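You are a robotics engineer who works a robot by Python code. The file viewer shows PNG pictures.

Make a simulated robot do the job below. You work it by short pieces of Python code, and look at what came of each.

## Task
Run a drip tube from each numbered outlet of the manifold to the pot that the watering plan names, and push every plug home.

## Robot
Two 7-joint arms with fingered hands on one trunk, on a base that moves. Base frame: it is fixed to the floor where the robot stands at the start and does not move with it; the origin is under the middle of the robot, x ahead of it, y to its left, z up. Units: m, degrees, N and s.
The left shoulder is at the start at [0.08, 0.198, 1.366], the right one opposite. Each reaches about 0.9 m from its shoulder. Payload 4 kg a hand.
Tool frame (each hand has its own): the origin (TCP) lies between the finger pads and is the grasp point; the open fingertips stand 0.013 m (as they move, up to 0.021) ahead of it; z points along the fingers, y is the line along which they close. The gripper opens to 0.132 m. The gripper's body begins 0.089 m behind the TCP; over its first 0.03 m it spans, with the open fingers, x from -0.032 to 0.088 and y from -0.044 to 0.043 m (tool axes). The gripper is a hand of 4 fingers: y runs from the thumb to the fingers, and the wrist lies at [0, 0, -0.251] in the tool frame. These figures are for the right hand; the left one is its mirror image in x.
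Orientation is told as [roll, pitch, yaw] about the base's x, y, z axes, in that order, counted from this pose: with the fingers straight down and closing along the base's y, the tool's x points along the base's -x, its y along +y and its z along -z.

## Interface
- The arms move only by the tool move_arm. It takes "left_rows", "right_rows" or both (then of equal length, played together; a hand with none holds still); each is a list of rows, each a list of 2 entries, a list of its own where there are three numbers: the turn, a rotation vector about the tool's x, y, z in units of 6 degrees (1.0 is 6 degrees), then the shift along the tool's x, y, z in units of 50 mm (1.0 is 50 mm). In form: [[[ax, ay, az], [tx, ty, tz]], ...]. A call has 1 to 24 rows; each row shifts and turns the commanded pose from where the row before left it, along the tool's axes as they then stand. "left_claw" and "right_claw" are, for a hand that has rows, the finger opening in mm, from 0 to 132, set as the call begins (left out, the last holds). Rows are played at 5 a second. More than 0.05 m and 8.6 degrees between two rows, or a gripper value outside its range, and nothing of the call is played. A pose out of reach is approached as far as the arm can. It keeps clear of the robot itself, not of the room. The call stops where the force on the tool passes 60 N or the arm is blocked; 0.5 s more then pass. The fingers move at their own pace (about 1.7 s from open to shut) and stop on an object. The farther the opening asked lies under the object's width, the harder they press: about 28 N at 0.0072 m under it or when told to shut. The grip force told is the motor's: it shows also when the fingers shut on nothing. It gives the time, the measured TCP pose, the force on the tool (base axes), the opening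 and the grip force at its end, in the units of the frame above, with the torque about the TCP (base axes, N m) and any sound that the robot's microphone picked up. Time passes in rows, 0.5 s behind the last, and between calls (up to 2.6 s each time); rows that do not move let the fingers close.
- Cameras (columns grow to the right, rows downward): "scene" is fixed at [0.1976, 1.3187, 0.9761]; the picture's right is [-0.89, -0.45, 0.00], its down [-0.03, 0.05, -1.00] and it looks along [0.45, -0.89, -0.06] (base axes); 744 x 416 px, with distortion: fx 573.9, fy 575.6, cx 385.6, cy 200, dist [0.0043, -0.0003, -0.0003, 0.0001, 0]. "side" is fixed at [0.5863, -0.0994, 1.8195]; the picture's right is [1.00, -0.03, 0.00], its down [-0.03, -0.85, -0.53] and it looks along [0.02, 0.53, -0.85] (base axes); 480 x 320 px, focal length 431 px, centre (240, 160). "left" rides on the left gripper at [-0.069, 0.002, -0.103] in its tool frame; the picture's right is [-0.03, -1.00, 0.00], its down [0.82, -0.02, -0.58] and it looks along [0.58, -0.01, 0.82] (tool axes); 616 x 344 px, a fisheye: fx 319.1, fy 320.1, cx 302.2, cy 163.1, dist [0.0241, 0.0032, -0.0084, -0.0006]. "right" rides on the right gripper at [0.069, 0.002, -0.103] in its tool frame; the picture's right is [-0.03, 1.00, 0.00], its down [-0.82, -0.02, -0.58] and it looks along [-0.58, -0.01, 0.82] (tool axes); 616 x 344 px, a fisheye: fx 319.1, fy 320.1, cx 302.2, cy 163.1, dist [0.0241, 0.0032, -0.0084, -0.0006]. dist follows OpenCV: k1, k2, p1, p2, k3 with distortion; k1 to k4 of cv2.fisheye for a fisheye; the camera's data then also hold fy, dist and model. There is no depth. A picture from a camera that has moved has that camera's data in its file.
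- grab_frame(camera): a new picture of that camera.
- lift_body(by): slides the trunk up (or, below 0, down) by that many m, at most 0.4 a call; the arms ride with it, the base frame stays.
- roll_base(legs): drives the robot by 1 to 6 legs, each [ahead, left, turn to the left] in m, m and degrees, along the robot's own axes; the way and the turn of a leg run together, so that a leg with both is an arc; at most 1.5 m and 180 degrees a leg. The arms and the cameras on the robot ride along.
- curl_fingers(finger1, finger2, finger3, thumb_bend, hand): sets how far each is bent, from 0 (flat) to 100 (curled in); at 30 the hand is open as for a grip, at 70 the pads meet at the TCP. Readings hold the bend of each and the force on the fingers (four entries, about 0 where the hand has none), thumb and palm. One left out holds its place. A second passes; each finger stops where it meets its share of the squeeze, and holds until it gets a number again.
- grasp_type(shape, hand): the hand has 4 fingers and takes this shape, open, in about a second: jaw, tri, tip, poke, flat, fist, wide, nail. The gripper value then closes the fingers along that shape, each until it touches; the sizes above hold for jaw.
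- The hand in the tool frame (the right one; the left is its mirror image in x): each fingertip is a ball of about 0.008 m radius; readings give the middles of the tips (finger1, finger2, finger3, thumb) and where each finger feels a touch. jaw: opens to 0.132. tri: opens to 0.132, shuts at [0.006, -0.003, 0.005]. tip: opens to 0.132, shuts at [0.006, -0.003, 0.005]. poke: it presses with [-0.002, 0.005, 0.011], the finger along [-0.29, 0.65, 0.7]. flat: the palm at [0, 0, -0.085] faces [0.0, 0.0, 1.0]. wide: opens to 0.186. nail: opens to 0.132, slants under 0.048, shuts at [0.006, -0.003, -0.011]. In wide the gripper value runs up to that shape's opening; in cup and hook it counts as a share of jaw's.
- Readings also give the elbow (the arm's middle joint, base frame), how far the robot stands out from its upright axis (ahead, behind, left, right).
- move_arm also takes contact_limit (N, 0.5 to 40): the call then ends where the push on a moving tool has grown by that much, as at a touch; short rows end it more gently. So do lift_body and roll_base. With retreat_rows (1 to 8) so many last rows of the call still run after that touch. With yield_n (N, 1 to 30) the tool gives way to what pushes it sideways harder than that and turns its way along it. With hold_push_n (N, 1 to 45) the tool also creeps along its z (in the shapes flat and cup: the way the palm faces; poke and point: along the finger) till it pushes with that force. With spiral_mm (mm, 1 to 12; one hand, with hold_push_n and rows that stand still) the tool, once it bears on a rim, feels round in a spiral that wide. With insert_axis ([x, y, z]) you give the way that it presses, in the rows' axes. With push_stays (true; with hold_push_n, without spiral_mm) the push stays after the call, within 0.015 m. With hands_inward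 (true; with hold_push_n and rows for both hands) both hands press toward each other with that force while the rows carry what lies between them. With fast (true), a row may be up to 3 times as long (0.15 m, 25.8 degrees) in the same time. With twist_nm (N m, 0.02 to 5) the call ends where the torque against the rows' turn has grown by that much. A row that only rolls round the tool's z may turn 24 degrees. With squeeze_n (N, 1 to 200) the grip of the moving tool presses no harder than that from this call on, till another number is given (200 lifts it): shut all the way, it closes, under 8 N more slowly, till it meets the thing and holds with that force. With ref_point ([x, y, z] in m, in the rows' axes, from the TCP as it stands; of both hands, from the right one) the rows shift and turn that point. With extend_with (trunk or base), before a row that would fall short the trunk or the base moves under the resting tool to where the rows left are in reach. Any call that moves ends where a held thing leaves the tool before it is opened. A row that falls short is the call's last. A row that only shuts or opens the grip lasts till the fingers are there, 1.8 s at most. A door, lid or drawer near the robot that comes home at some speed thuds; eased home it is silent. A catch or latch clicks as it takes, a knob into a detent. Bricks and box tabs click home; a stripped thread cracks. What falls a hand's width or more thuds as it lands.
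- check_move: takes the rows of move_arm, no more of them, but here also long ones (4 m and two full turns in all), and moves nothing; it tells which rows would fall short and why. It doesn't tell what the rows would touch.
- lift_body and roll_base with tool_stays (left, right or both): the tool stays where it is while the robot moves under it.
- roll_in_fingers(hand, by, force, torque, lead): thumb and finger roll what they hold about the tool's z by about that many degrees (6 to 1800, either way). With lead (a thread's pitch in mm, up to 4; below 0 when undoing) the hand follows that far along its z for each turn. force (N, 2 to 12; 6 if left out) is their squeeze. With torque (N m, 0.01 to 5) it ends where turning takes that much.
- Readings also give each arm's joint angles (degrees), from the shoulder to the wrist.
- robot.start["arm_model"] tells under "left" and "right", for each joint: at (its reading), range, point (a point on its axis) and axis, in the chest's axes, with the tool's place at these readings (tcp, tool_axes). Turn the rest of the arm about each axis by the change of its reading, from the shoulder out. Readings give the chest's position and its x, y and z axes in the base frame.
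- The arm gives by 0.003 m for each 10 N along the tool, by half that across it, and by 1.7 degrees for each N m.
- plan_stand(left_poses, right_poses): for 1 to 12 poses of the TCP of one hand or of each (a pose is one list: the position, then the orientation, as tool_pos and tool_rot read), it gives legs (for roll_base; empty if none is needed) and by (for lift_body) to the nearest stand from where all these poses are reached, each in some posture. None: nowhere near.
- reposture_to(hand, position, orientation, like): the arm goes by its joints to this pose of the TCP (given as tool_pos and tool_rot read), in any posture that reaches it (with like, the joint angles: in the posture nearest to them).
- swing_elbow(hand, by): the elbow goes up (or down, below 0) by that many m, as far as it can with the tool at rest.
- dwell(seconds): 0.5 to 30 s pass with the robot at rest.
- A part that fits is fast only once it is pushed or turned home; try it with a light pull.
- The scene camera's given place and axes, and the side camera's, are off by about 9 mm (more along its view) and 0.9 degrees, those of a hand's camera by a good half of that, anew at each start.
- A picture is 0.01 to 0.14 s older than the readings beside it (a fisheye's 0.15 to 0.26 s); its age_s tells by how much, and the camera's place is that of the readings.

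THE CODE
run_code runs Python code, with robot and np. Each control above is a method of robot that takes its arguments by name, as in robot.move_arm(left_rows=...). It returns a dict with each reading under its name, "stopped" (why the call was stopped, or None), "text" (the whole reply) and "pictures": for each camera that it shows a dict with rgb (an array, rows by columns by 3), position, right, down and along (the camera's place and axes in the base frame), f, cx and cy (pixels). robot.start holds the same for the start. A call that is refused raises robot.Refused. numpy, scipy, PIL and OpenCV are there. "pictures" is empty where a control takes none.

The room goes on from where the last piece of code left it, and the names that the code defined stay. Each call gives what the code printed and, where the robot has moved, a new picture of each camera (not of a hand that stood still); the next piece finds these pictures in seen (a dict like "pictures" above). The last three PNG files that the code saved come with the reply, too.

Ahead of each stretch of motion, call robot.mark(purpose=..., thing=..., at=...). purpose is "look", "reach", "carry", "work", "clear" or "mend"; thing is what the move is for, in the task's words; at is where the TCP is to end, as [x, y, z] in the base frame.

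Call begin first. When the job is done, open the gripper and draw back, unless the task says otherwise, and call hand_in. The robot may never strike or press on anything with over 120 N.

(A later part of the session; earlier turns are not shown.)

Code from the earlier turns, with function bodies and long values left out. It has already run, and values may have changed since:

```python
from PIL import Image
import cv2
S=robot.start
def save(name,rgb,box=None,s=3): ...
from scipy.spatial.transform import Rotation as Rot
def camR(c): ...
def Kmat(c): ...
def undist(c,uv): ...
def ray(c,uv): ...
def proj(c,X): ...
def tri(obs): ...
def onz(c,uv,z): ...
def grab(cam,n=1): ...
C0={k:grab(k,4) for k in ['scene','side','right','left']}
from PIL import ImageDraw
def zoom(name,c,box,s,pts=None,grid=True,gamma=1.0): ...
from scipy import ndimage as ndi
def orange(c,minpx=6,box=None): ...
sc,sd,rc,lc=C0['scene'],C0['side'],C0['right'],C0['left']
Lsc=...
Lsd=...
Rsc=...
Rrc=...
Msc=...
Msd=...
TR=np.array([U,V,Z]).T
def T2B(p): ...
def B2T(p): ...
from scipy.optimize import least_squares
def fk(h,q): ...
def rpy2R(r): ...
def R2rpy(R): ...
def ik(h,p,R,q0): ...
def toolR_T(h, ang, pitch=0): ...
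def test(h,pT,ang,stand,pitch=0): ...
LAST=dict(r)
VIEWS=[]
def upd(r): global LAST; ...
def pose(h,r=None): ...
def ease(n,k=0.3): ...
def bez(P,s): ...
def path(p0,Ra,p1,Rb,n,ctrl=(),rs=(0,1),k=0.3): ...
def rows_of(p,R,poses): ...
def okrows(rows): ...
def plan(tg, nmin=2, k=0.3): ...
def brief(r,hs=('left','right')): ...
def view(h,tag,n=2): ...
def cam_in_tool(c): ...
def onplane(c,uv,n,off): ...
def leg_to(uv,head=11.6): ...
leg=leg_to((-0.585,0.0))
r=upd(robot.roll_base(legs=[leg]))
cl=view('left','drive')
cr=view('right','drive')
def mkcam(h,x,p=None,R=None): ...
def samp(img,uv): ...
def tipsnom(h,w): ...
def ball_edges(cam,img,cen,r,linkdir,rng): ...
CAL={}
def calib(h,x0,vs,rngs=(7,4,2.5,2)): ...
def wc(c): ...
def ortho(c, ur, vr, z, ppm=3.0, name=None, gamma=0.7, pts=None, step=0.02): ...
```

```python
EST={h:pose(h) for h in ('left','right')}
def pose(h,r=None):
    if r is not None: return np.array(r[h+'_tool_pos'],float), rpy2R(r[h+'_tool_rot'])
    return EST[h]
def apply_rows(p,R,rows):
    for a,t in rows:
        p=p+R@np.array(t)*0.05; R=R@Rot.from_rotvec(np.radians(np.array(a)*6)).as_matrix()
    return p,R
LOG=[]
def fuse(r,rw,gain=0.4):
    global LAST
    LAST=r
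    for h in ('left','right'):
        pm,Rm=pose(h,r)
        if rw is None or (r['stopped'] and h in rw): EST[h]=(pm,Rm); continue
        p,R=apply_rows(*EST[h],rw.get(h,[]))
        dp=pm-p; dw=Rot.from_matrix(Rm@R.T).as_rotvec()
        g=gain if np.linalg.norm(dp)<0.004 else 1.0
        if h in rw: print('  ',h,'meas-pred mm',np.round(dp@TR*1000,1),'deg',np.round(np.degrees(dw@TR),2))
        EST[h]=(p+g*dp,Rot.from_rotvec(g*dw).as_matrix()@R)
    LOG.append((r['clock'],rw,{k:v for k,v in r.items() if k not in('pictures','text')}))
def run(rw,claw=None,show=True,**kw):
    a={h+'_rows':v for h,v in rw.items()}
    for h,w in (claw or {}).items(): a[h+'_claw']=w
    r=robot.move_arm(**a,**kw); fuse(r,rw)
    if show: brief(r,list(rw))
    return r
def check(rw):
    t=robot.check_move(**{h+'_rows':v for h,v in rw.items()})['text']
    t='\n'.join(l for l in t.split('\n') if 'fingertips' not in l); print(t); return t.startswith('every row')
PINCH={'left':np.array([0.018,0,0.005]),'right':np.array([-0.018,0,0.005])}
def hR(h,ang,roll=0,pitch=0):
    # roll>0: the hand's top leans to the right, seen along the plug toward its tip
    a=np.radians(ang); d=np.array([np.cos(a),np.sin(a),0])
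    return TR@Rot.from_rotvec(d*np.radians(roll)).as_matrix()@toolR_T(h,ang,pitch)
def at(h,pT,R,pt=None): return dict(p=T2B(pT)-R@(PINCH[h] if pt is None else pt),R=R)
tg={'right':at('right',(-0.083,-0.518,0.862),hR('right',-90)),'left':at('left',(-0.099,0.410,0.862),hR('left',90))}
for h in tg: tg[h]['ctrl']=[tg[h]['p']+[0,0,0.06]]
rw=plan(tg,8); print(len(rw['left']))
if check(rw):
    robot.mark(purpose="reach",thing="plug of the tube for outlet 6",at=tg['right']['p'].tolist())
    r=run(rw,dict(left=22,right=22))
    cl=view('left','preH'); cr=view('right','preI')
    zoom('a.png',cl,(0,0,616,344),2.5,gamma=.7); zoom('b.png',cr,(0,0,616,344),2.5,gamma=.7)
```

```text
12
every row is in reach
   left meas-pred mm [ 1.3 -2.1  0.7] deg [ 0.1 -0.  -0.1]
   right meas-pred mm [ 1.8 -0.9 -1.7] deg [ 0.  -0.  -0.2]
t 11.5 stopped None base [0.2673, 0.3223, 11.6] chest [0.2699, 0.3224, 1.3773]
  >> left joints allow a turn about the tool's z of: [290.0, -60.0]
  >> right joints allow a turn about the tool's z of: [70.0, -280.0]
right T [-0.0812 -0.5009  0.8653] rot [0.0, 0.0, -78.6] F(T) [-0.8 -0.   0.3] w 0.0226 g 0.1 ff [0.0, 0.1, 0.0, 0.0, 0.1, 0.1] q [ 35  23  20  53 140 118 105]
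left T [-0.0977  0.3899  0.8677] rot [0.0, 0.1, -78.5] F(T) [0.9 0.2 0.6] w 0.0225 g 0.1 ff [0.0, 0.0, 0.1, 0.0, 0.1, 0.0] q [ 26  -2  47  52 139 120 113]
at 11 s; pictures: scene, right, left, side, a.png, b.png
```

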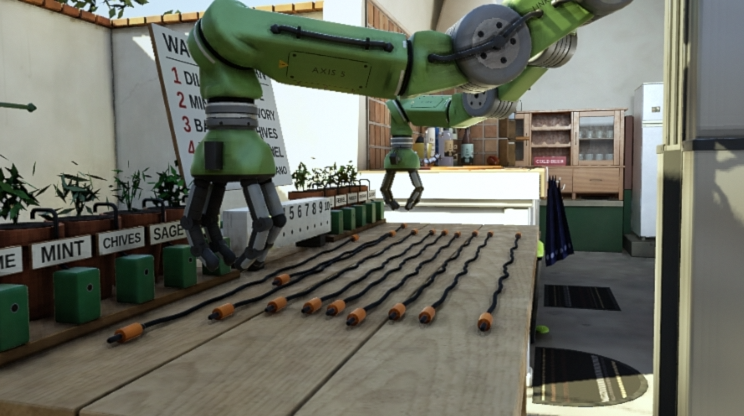

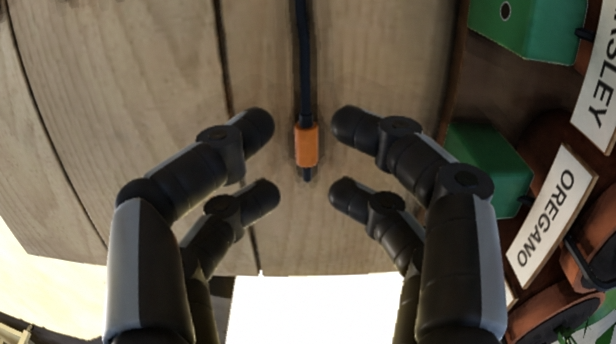

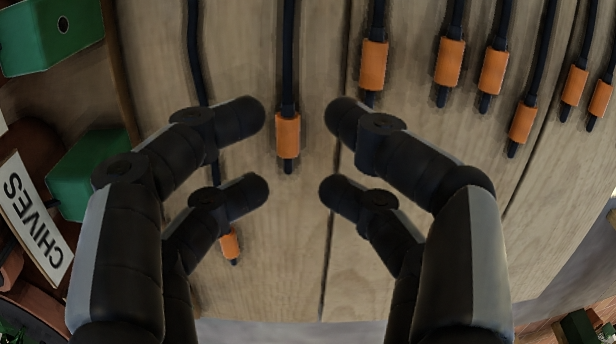

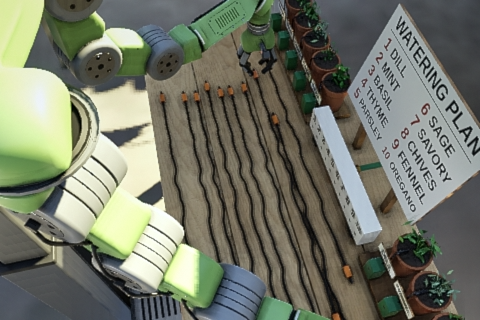

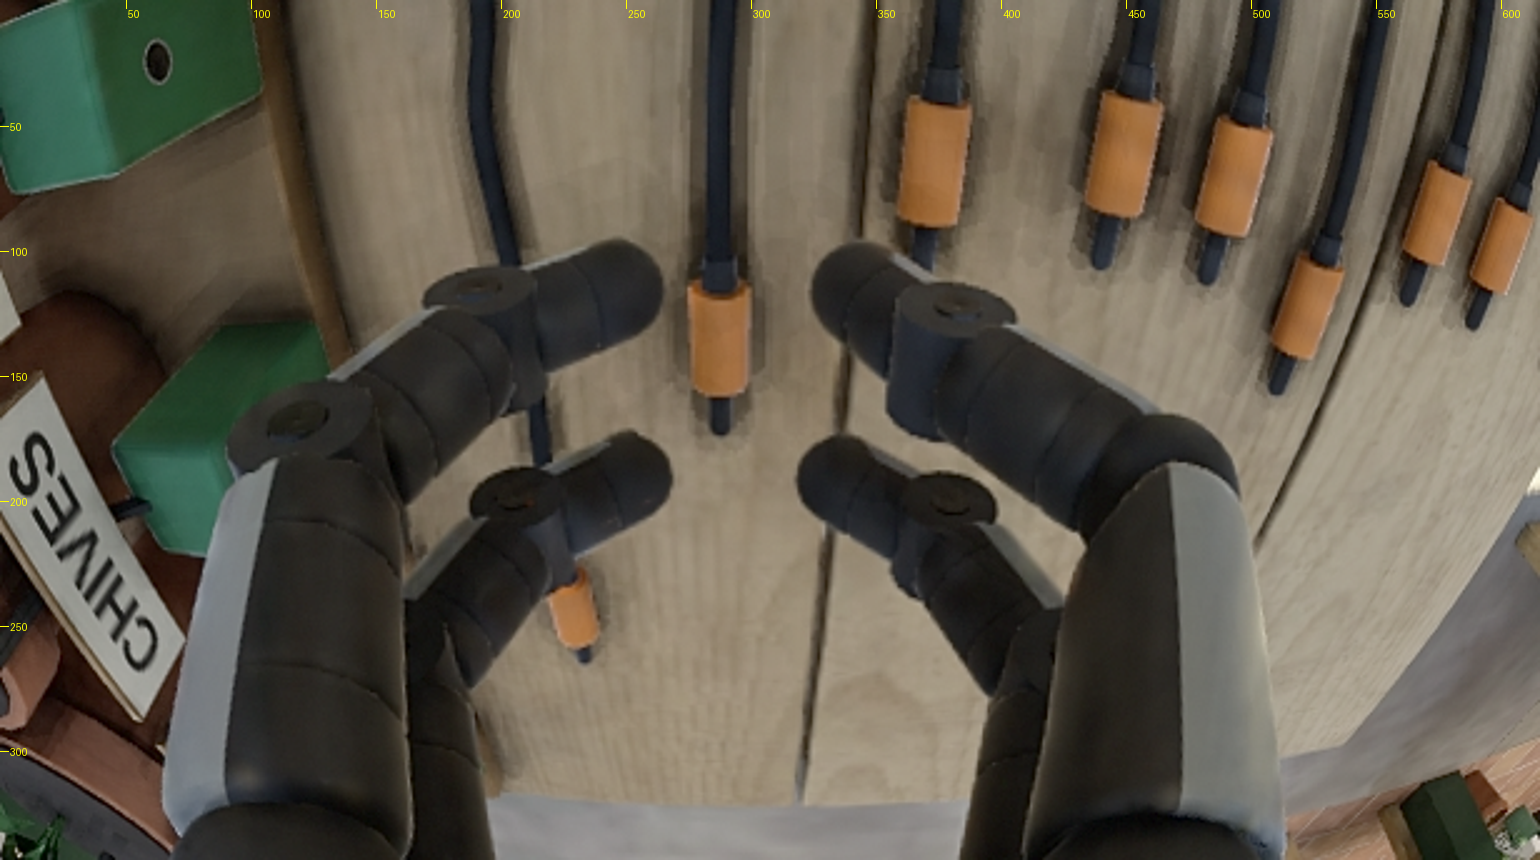

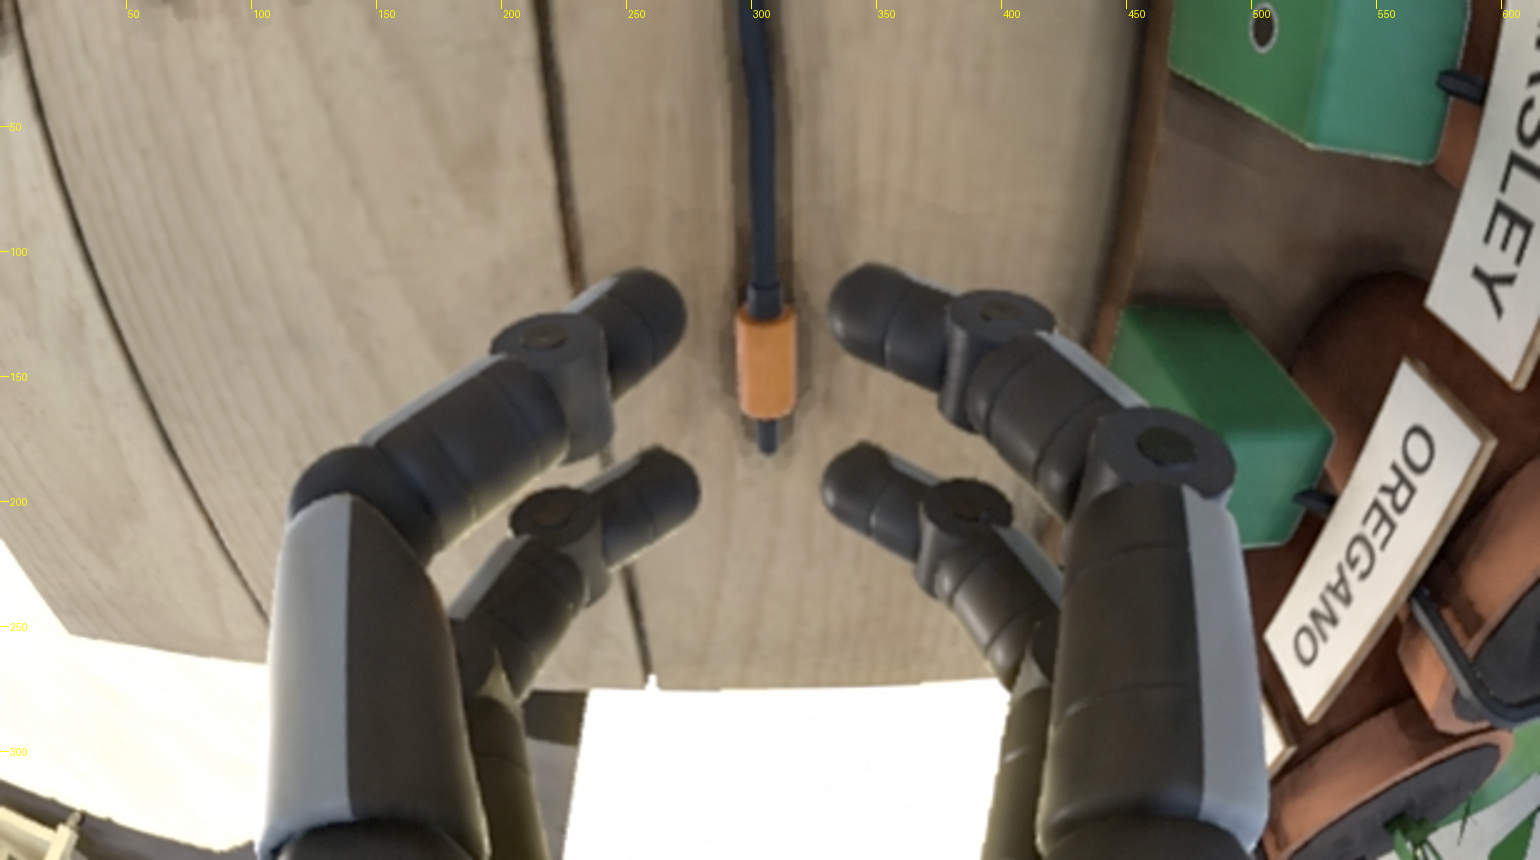

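```python
def blob_center(c,uv,rad=14):
    rgb=c['rgb'].astype(float); s=rgb[...,0]-rgb[...,2]; ch=s/(rgb.sum(-1)+30)
    x,y=int(round(uv[0])),int(round(uv[1]))
    m=(ch>0.19)&(s>25); lab,n=ndi.label(m)
    sub=lab[max(y-2,0):y+3,max(x-2,0):x+3]; ids=sub[sub>0]
    if not len(ids): return None
    k=np.bincount(ids).argmax(); ys,xs=np.nonzero(lab==k); return np.array([xs.mean(),ys.mean()]),len(xs)
def hole_center(c,uv,rad=9,show=False):
    g=c['rgb'].astype(float)[...,1]; x,y=int(round(uv[0])),int(round(uv[1]))
    x0,y0=max(x-rad,0),max(y-rad,0); sub=g[y0:y+rad+1,x0:x+rad+1]
    up=cv2.resize(sub,None,fx=8,fy=8,interpolation=cv2.INTER_CUBIC)
    cy,cx=int((y-y0+.5)*8),int((x-x0+.5)*8)
    w=up[max(cy-20,0):cy+20,max(cx-20,0):cx+20]; lo=w.min(); hi=np.median(up)
    iy,ix=np.unravel_index(w.argmin(),w.shape); iy+=max(cy-20,0); ix+=max(cx-20,0)
    lab,n=ndi.label(up<(lo+hi)/2); ys,xs=np.nonzero(lab==lab[iy,ix])
    return np.array([x0+(xs.mean()+.5)/8-.5,y0+(ys.mean()+.5)/8-.5]),len(xs)/64
print([(i,c['h'],c['tag']) for i,c in enumerate(VIEWS)])
OBS=[]  # (view or name, point name, uv, sigma)
def addp(v,name,uv,auto=True,sig=0.5):
    c=C0[v] if isinstance(v,str) else VIEWS[v]
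    if auto:
        b=blob_center(c,uv) if name[0]=='p' else hole_center(c,uv,auto if auto is not True else 9)
        if b is None or np.linalg.norm(b[0]-uv)>3: print('skip',v,name,uv,b); return
        uv=b[0]
    OBS.append((v,name,np.array(uv,float),sig))
N='ABCDEFGHIJ'
for n,a,b in zip(N,Lsc,Lsd): addp('scene','pL'+n,a,False,0.7); addp('side','pL'+n,b,False,0.5)
for n,a,b in zip('ABCDEFGHJ',Rsc,Rrc):
    addp('scene','pR'+n,a,False,0.6)
    if n!='A': addp(1,'pR'+n,b)
addp('scene','pRI',(403.5,225),False,0.7); addp('side','pRJ',(347,271),False)
for i,(a,b) in enumerate(zip(Msc,Msd)): addp('scene','m%d'%(i+1),a,False,0.3); addp('side','m%d'%(i+1),b,False,0.8)
for n,p in zip(['thyme','mint','chives','sage','basil'],[(14,307),(89,287),(146,271.3),(190,259),(225,249.5)]): addp('scene','h'+n,p,6,0.3)
addp(1,'hdill',(593.6,269.3),4); addp(1,'hfennel',(557.8,284.2),4)
for n,p in dict(pRJ=(404,80.3),pRH=(332.5,172),pRG=(289.6,206),pRA=(92.5,193.3),pRI=(337.6,275.6)).items(): addp(5,n,p)
addp(5,'hdill',(456.8,117),6); addp(5,'m10',(476.3,9.6),8)
addp(4,'pLJ',(53,98)); addp(4,'hthyme',(28,184.2),6)
addp(2,'pLA',(221,253.5)); addp(2,'hchives',(35,289.5),4); addp(2,'hsage',(4.5,257),4)
for n,p in dict(pLH=(287.6,135),pLG=(373.6,64.5),pLF=(449,61.5),pLE=(493,70),pLD=(522.5,123),pLC=(574,85),pLB=(601,98)).items(): addp(6,n,p)
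addp(6,'hsage',(62.6,24.5),13); addp(7,'pRI',(306,144.5)); addp(7,'hparsley',(504.6,10),13)
# finger tips seen by the scene camera
FT=[(S['left_tool_pos'],S['left_tool_rot'],(-0.018,0.074,0.005),(578,143)),(S['left_tool_pos'],S['left_tool_rot'],(0.018,0.074,0.005),(607,143))]
BALL={}
for h in ('left','right'):
    BALL[h]=calib(h,CAL[h],[c for c in VIEWS[:6] if c['h']==h],(2,))[1]
POTS=['thyme','mint','chives','sage','basil','dill','fennel','parsley','oregano','savory']
def fixcam(c,x):
    d=dict(c); d['position']=c['position']+x[:3]; M=Rot.from_rotvec(x[3:6]).as_matrix()
    for k in('right','down','along'): d[k]=M@c[k]
    return d
def BA(verbose=True):
    global CAL,GEO,FIX,PL,VOFF
    vids=sorted({o[0] for o in OBS if not isinstance(o[0],str)}); pn=sorted({o[1] for o in OBS if o[1][0] in 'px'})
    # geo: u0,v0,heading,hole z,outlet pitch,pot first,pot pitch,pot du,pot dz,plug z
    g0=np.array([0,0,0,0.852,0.036,0.255,0.087,0,0,0.81])
    def holeT(g,name):
        if name[0]=='m': p=np.array([0,(5.5-int(name[1:]))*g[4],g[3]])
        else:
            i=POTS.index(name[1:]); v=(g[5]+(4-i)*g[6]) if i<5 else -(g[5]+(i-5)*g[6]); p=np.array([g[7],v,g[3]+g[8]])
        c,s=np.cos(g[2]),np.sin(g[2]); return np.array([g[0]+c*p[0]-s*p[1],g[1]+s*p[0]+c*p[1],p[2]])
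    p0=[]
    for n in pn:
        v,_,uv,_=[o for o in OBS if o[1]==n][-1]; p0.append(B2T(onz(C0[v] if isinstance(v,str) else wc(VIEWS[v]),uv,0.81))[:2])
    x0=np.r_[CAL['left'],CAL['right'],np.zeros(12),g0,np.zeros(6*len(vids)),np.ravel(p0)]
    def unpack(x): return {'left':x[:7],'right':x[7:14]},{'scene':x[14:20],'side':x[20:26]},x[26:36],dict(zip(vids,x[36:36+6*len(vids)].reshape(-1,6))),dict(zip(pn,x[36+6*len(vids):].reshape(-1,2)))
    def f(x,rep=False):
        cal,fx,g,vo,pl=unpack(x); res=[]
        cams={k:fixcam(C0[k],fx[k]) for k in fx}
        for i in vids:
            c=VIEWS[i]; cams[i]=mkcam(c['h'],cal[c['h']],c['p']+vo[i][:3],Rot.from_rotvec(vo[i][3:]).as_matrix()@c['R'])
            res.append(vo[i]/np.array([.001]*3+[.002]*3)*(0.4 if i<4 else 1))
        for v,n,uv,sg in OBS:
            X=T2B([*pl[n],g[9]]) if n[0]=='p' else T2B(holeT(g,n))
            e=(proj(cams[v],X)-uv); res.append(e/sg)
            if rep and np.linalg.norm(e)>1.2: print(v,n,np.round(e,1))
        for h in cal:
            cam=mkcam(h,cal[h])
            for cen,e,c in BALL[h]:
                d=cen-cam['position']; D=np.linalg.norm(d); res.append((np.arccos(ray(cam,e)@d/D)-np.arcsin(cal[h][6]/D))*320/1.5)
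            res.append(cal[h][3:6]/np.radians(0.6))
        for k in fx: res.append(fx[k]/np.array([.012]*3+[.016]*3))
        res.append([g[7]/0.003,g[8]/0.003])
        return np.concatenate(res)
    s=least_squares(f,x0,loss='soft_l1',f_scale=1.5,x_scale=0.001,max_nfev=25)
    cal,fx,g,vo,pl=unpack(s.x); CAL={k:v.copy() for k,v in cal.items()}; GEO=g; FIX=fx; PL=pl; VOFF=vo
    globals()['HOLE']={n:holeT(g,n) for n in ['m%d'%i for i in range(1,11)]+['h'+p for p in POTS]}
    if verbose:
        f(s.x,True)
        for h in cal: print(h,cal[h][:3]*1000,np.degrees(cal[h][3:6]))
        for k in fx: print(k,fx[k][:3]*1000,np.degrees(fx[k][3:]))
        print('geo',g,'heading',np.degrees(g[2])); print({k:(np.round(v[:3]@TR*1000,1).tolist()) for k,v in vo.items()})
        print({k:np.round(v*1000).astype(int).tolist() for k,v in pl.items()})
BA()
```

```text
[(0, 'left', 'start'), (1, 'right', 'start'), (2, 'left', 'turn'), (3, 'right', 'turn'), (4, 'left', 'drive'), (5, 'right', 'drive'), (6, 'left', 'preH'), (7, 'right', 'preI')]
left [-1.7667 -3.8381 -0.9502] [ 0.1963 -1.1324  0.51  ] 7.7555688734906125 0.4685244879573913 222
right [ 8.8401 -0.9066 -4.836 ] [-0.1962  0.668  -0.044 ] 7.768452922598331 0.2515282449149414 206
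left [-2.4368 -3.7883 -0.4242] [ 0.2088 -0.7597  0.4922]
right [ 9.644  -1.0617 -4.1886] [-0.2334  0.2392 -0.0831]
scene [-2.2076  5.5099 -1.2055] [ 0.4004 -0.2448  0.0443]
side [-2.9865 -2.5048  3.1813] [-0.5774 -0.3194  0.1124]
geo [ 0.0047 -0.0072  0.0001  0.8486  0.036   0.2507  0.0877 -0.0003  0.0001  0.8065] heading 0.008488039392561153
{1: [2.1, -0.8, 0.5], 2: [3.2, 1.4, 0.4], 4: [-0.0, 0.1, 0.1], 5: [0.2, 0.2, -0.0], 6: [-0.3, -0.1, 0.1], 7: [-0.6, -0.3, -0.3]}
{'pLA': [-391, 386], 'pLB': [-325, 371], 'pLC': [-289, 366], 'pLD': [-250, 398], 'pLE': [-214, 365], 'pLF': [-184, 363], 'pLG': [-140, 369], 'pLH': [-93, 413], 'pLI': [-79, 230], 'pLJ': [-46, 511], 'pRA': [-390, -369], 'pRB': [-326, -382], 'pRC': [-289, -387], 'pRD': [-251, -355], 'pRE': [-215, -390], 'pRF': [-185, -391], 'pRG': [-141, -387], 'pRH': [-95, -342], 'pRI': [-81, -525], 'pRJ': [-33, -244]}
at 11 s; pictures: none, as the robot has not moved
```

```python
from scipy.spatial import ConvexHull
PD,PLN=0.014,0.026
def cyl_outline(cam,cen,ax,D,L,n=40,bev=0.0006):
    ax=ax/np.linalg.norm(ax); e1=np.cross(ax,[0.01,0.02,1.]); e1/=np.linalg.norm(e1); e2=np.cross(ax,e1)
    t=np.linspace(0,2*np.pi,n,endpoint=False); ring=np.outer(np.cos(t),e1)+np.outer(np.sin(t),e2)
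    P=np.concatenate([cen+s*ax*(L/2-b)+ring*(D/2-bev+b) for s in(1,-1) for b in (0,bev)])
    uv=proj(cam,P); return uv[ConvexHull(uv).vertices]
def sdist(poly,q):
    a=poly; b=np.roll(poly,-1,0); d=b-a; n=np.c_[d[:,1],-d[:,0]]; n/=np.linalg.norm(n,axis=1,keepdims=True)+1e-12
    return ((q[:,None]-a[None])*n[None]).sum(-1).max(1)
def resample(poly,step=1.5):
    b=np.r_[poly,poly[:1]]; s=np.r_[0,np.cumsum(np.linalg.norm(np.diff(b,axis=0),axis=1))]; t=np.arange(0,s[-1],step)
    f=lambda t:np.c_[np.interp(t%s[-1],s,b[:,0]),np.interp(t%s[-1],s,b[:,1])]
    q=f(t); d=f(t+.7)-f(t-.7); n=np.c_[d[:,1],-d[:,0]]; return q,n/np.linalg.norm(n,axis=1,keepdims=True)
def oimg(rgb):
    x=rgb.astype(float); return (x[...,0]-x[...,2])[...,None]
def edges(img,poly,rng,skip=None):
    q,n=resample(poly); s=np.arange(-rng-1,rng+1.01,.25); out=[]
    if skip is not None: k=~skip(q); q,n=q[k],n[k]
    v=samp(img,q[:,None]+s[None,:,None]*n[:,None])[...,0]
    g=-ndi.gaussian_filter1d(v,2.0,axis=1,order=1); i=g[:,4:-4].argmax(1)+4
    ok=(i>4)&(i<len(s)-5)&(g[np.arange(len(i)),i]>2.0)
    return (q+s[i][:,None]*n)[ok]
def dirT(ang,pit=0):
    a,p=np.radians([ang,pit]); return np.array([np.cos(a)*np.cos(p),np.sin(a)*np.cos(p),np.sin(p)])
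ZP=0.807
def fit_table_plug(c,uv0,ang,free=False,z=None):
    cam=wc(c); img=oimg(c['rgb']); z=z or ZP
    b=blob_center(c,proj(cam,T2B([*uv0,z])))
    p=B2T(onz(cam,b[0],z)) if b is not None else np.array([*uv0,z])
    x=np.array([p[0]*1000,p[1]*1000,ang,PD*1000,PLN*1000])
    mod=lambda x:cyl_outline(cam,T2B([x[0]/1000,x[1]/1000,z]),TR@dirT(x[2]),x[3]/1000,x[4]/1000)
    for rng in (5,3,2,1.5):
        e=edges(img,mod(x),rng)
        f=lambda y:np.r_[sdist(mod(y),e),(y[3]-PD*1000)*(0.01 if free else 3),(y[4]-PLN*1000)*(0.01 if free else 3)]
        s=least_squares(f,x,loss='cauchy',f_scale=0.4,diff_step=None); x=s.x
    return x,mod(x),e
def overlay(c,box,s,polys=(),pts=None,name=None,gamma=.7):
    im=zoom(None,c,box,s,pts=pts,gamma=gamma); d=ImageDraw.Draw(im)
    for P in polys:
        Q=[((p[0]+.5-box[0])*s,(p[1]+.5-box[1])*s) for p in np.r_[P,P[:1]]]; d.line(Q,fill='lime')
    if name: im.save(name)
    return im
ps=[]
for n in ('pLH','pLG','pLF','pLE','pLD'):
    x,P_,e=fit_table_plug(VIEWS[6],PL[n],90,True); print(n,x,len(e)); ps.append(P_)
overlay(VIEWS[6],(260,10,540,190),5.5,ps,name='a.png')
x,P_,e=fit_table_plug(VIEWS[7],PL['pRI'],-90,True); print(x)
overlay(VIEWS[7],(260,100,350,200),11,[P_],name='b.png')
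ortho(wc(VIEWS[6]),(-0.16,-0.07),(0.32,0.46),0.807,11,'c.png',step=0.005)
```

```text
pLH [-93.444  411.8112  89.8024  13.4412  26.2449] 74
pLG [-139.4708  368.7404   89.7615   13.1585   24.1048] 88
pLF [-183.3281  363.234    90.02     13.4405   24.5255] 87
pLE [-214.0914  365.1717   89.7753   13.3947   24.6505] 83
pLD [-249.9327  398.2564   89.3475   13.3147   23.222 ] 69
[ -80.5565 -524.0969  -89.8233   13.6487   26.5845]
at 11 s; pictures: a.png, b.png, c.png
```

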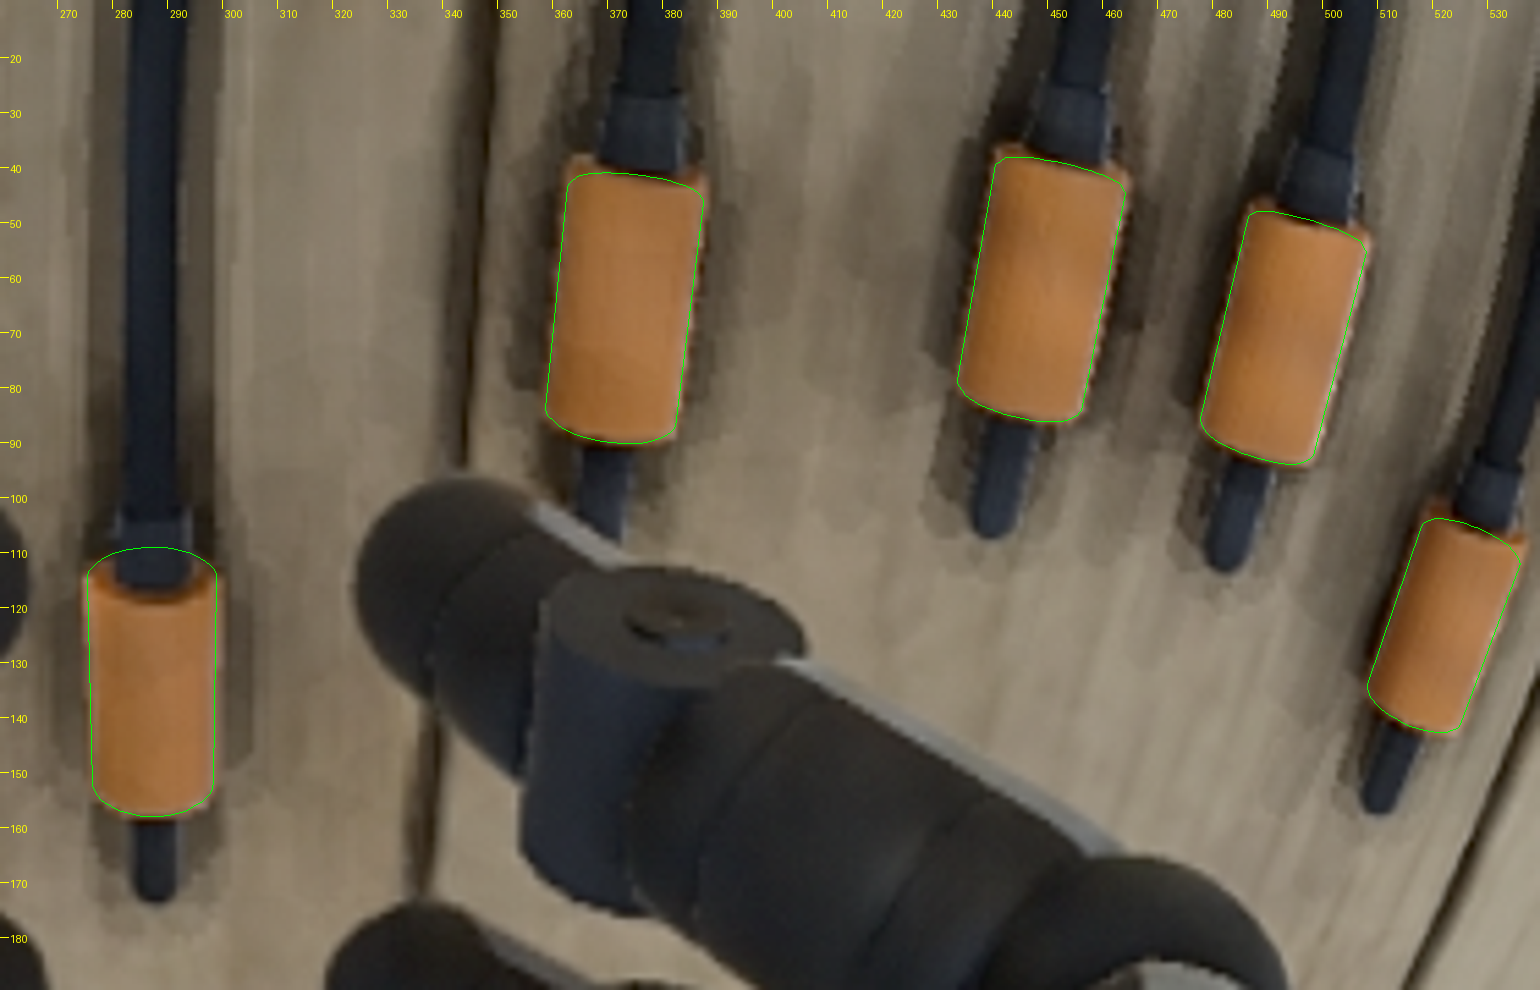

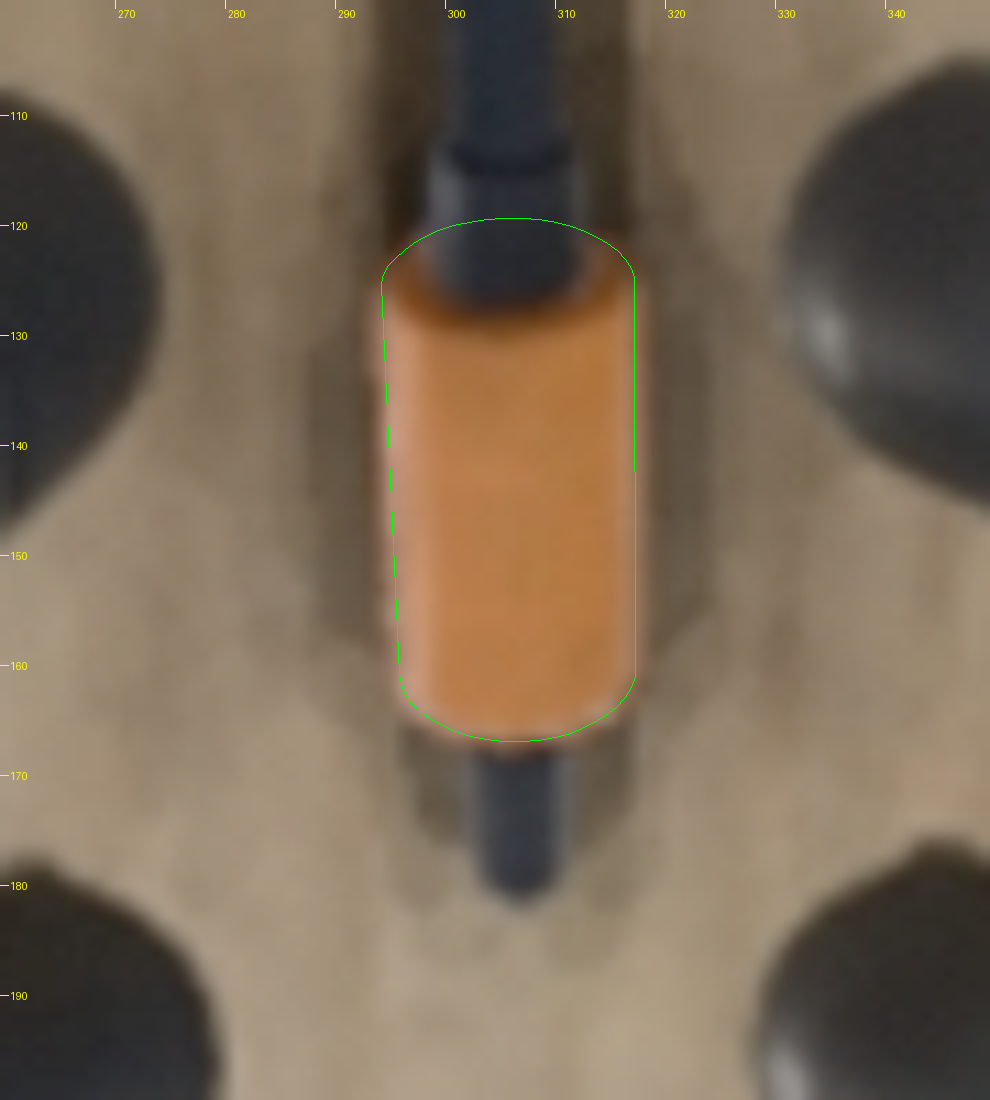

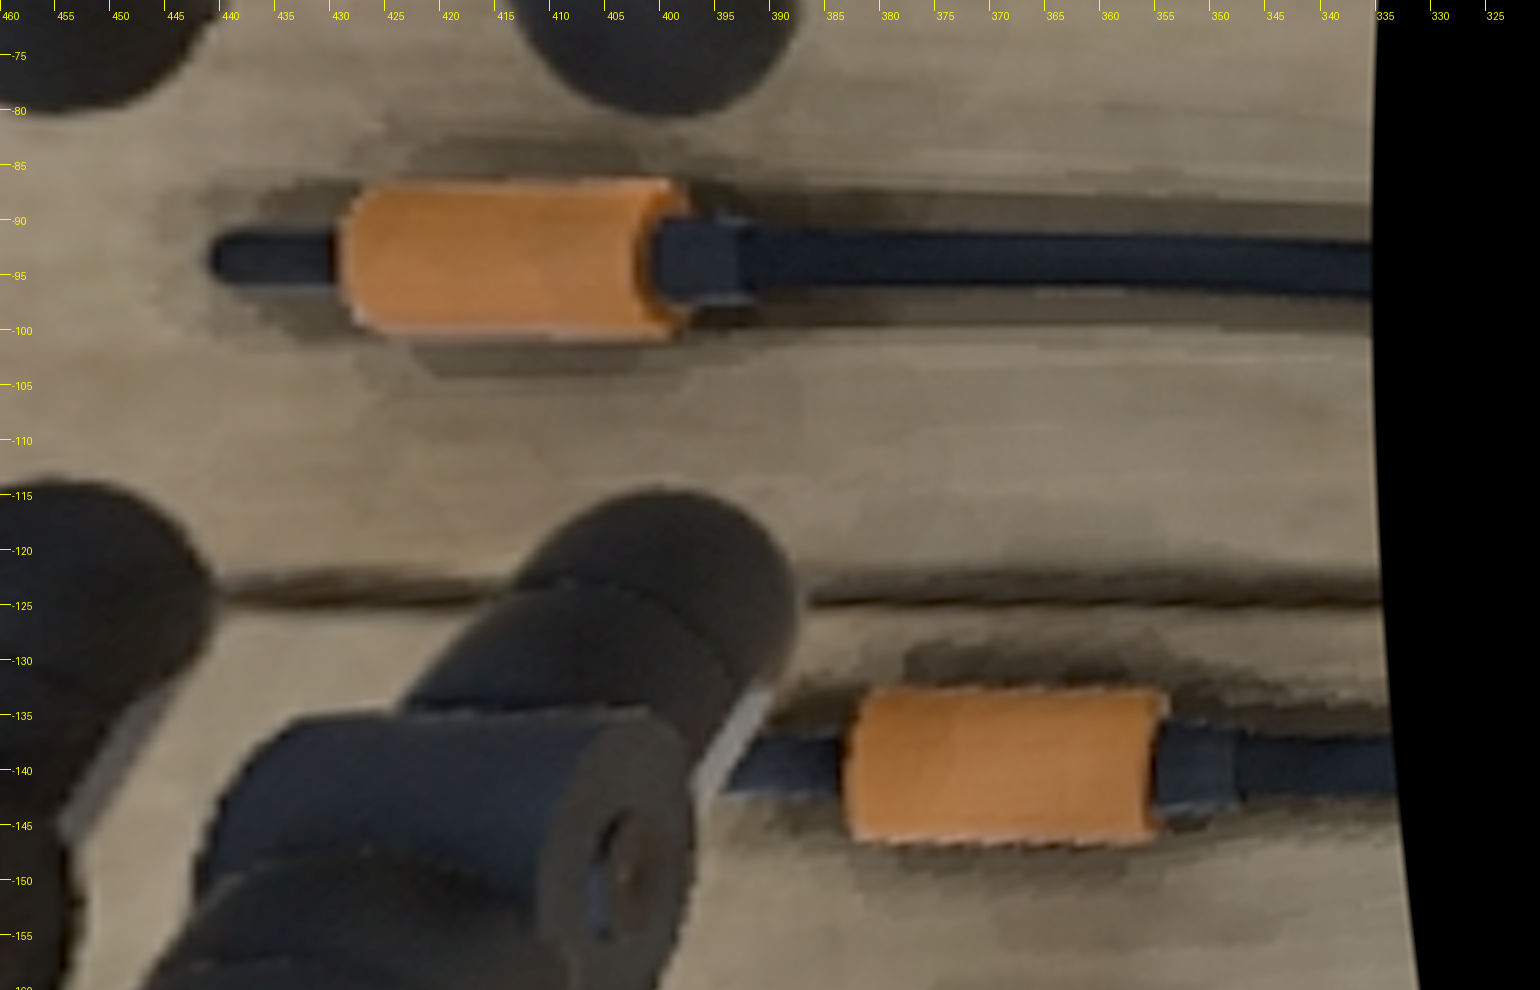

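```python
PD=0.0136; PIN=0.015
def fit_table_plug(c,uv0,ang,z=None,blob=True):
    cam=wc(c); img=oimg(c['rgb']); z=z or ZP
    b=blob_center(c,proj(cam,T2B([*uv0,z]))) if blob else None
    p=B2T(onz(cam,b[0],z)) if b is not None else np.array([*uv0,z])
    x=np.array([p[0]*1000,p[1]*1000,ang])
    cen=lambda x:T2B([x[0]/1000,x[1]/1000,z])
    mod=lambda x:cyl_outline(cam,cen(x),TR@dirT(x[2]),PD,PLN)
    for rng in (5,3,2,1.5):
        a,b_=proj(cam,[cen(x),cen(x)+TR@dirT(x[2])*PLN/2]); d=b_-a
        e=edges(img,mod(x),rng,skip=lambda q:(q-a)@d/(d@d)<-0.85)
        s=least_squares(lambda y:sdist(mod(y),e),x,loss='cauchy',f_scale=0.4); x=s.x
    return x,mod(x),e
def view(h,tag,n=2):
    c=grab(h,n); c['p'],c['R']=EST[h]; c['h']=h; c['tag']=tag; c['tips']=np.array(LAST[h+'_fingertips']); c['w']=LAST[h+'_width']
    VIEWS.append(c); return c
x,P_,e=fit_table_plug(VIEWS[7],PL['pRI'],-90); print(x, B2T(EST['right'][0]))
pl=np.array([x[0]/1000,x[1]/1000,0.808])-dirT(x[2])*0.0015
tg={'right':at('right',pl,hR('right',x[2]))}
tg['right']['ctrl']=[tg['right']['p']+[0,0,0.025]]
rw=plan(tg,5,k=0.45)
robot.mark(purpose="reach",thing="plug of the tube for outlet 6",at=tg['right']['p'].tolist())
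r=run(rw); print(r['right_fingertips'])
cr=view('right','downI'); x2,P_,e=fit_table_plug(cr,x[:2]/1000,-90); print(x2,B2T(EST['right'][0]+EST['right'][1]@PINCH['right']))
overlay(cr,(220,100,390,250),7,[P_],name='a.png')
```

```text
[ -80.573  -524.3784  -89.587 ] [-0.0823 -0.5004  0.8663]
   right meas-pred mm [0.9 0.2 1.1] deg [ 0.    0.   -0.21]
t 13.0 stopped None base [0.2673, 0.3223, 11.6] chest [0.2701, 0.3224, 1.3689]
  >> right joints allow a turn about the tool's z of: [60.0, -290.0]
right T [-0.0798 -0.5047  0.8141] rot [0.0, 0.0, -78.2] F(T) [-0.3 -0.8  3.3] w 0.0228 g 0.1 ff [0.3, 0.1, 0.3, 0.0, 2.2, 0.1] q [ 36  29  11  48 147 106 110]
[[0.0172, 0.0198, 0.0048], [-0.0179, 0.0191, 0.0056], [-0.018, -0.0192, 0.0048], [0.0178, -0.0194, 0.0044]]
[ -80.5679 -524.6936  -90.3337] [-0.0802 -0.5228  0.8084]
at 13 s; pictures: scene, right, side, a.png
```

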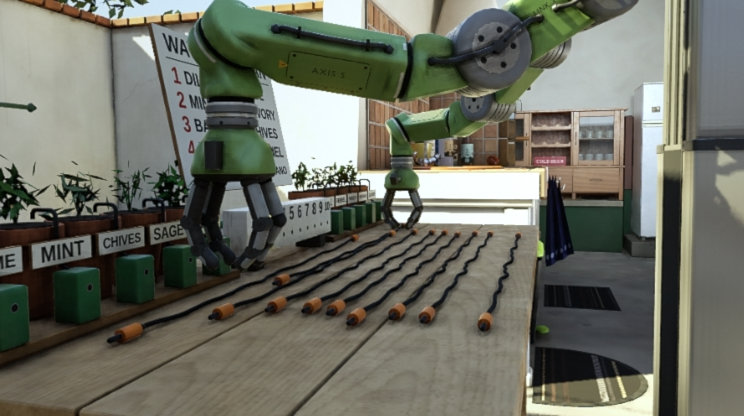

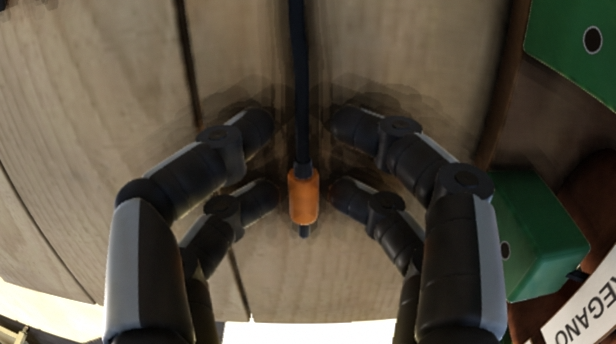

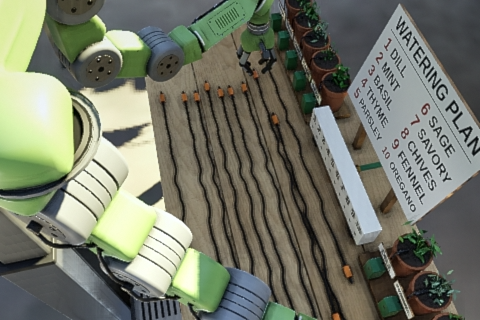

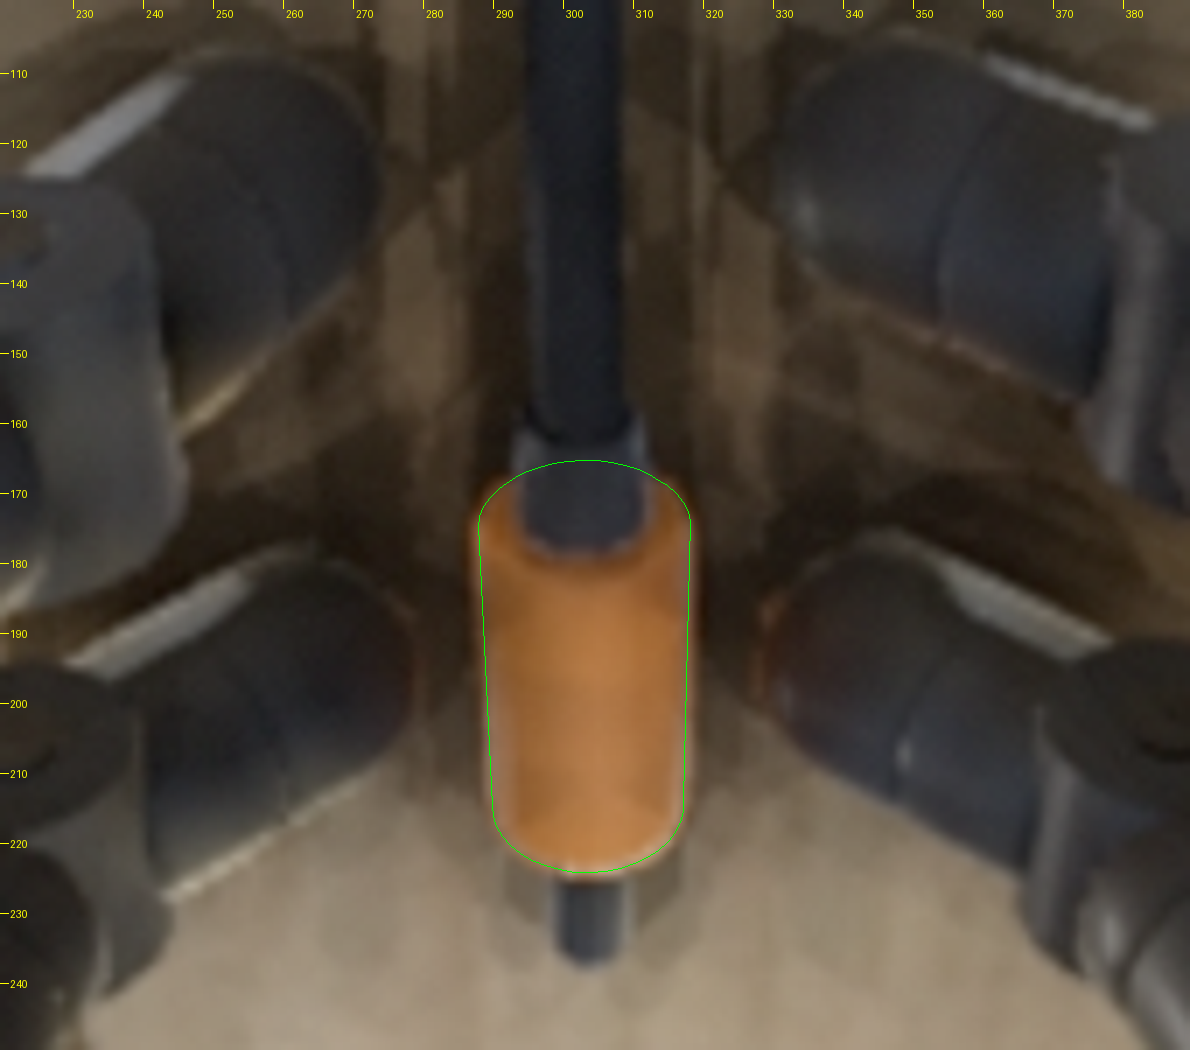

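```python
Z0=[[0,0,0],[0,0,0]]
r=run({'right':[Z0]},dict(right=6)); print(r['right_fingertips'],r['right_bend'])
cr=view('right','gripI'); x2,P_,e=fit_table_plug(cr,x[:2]/1000,-90); print(x2,B2T(EST['right'][0]+EST['right'][1]@PINCH['right']))
overlay(cr,(220,100,390,250),7,[P_],name='a.png')
```

```text
right meas-pred mm [0.2 0.3 0.8] deg [-0.    0.1  -0.03]
t 13.7 stopped None base [0.2673, 0.3223, 11.6] chest [0.2697, 0.3223, 1.3688]
  >> right joints allow a turn about the tool's z of: [60.0, -290.0]
right T [-0.0802 -0.5045  0.8142] rot [-0.1, 0.0, -78.1] F(T) [-1.1 -0.7  4.6] w 0.0112 g 10.3 ff [0.0, 1.1, 0.8, 0.0, 3.2, 0.1] q [ 36  29  11  48 147 106 110]
[[0.0184, 0.0144, 0.0064], [-0.018, 0.0147, 0.0048], [-0.0183, -0.0136, 0.0056], [0.0179, -0.0126, 0.0054]] [67.0, 66.0, 66.0, 67.0]
[ -80.1139 -524.9157  -90.1481] [-0.0802 -0.5227  0.8087]
at 14 s; pictures: scene, right, side, a.png
```

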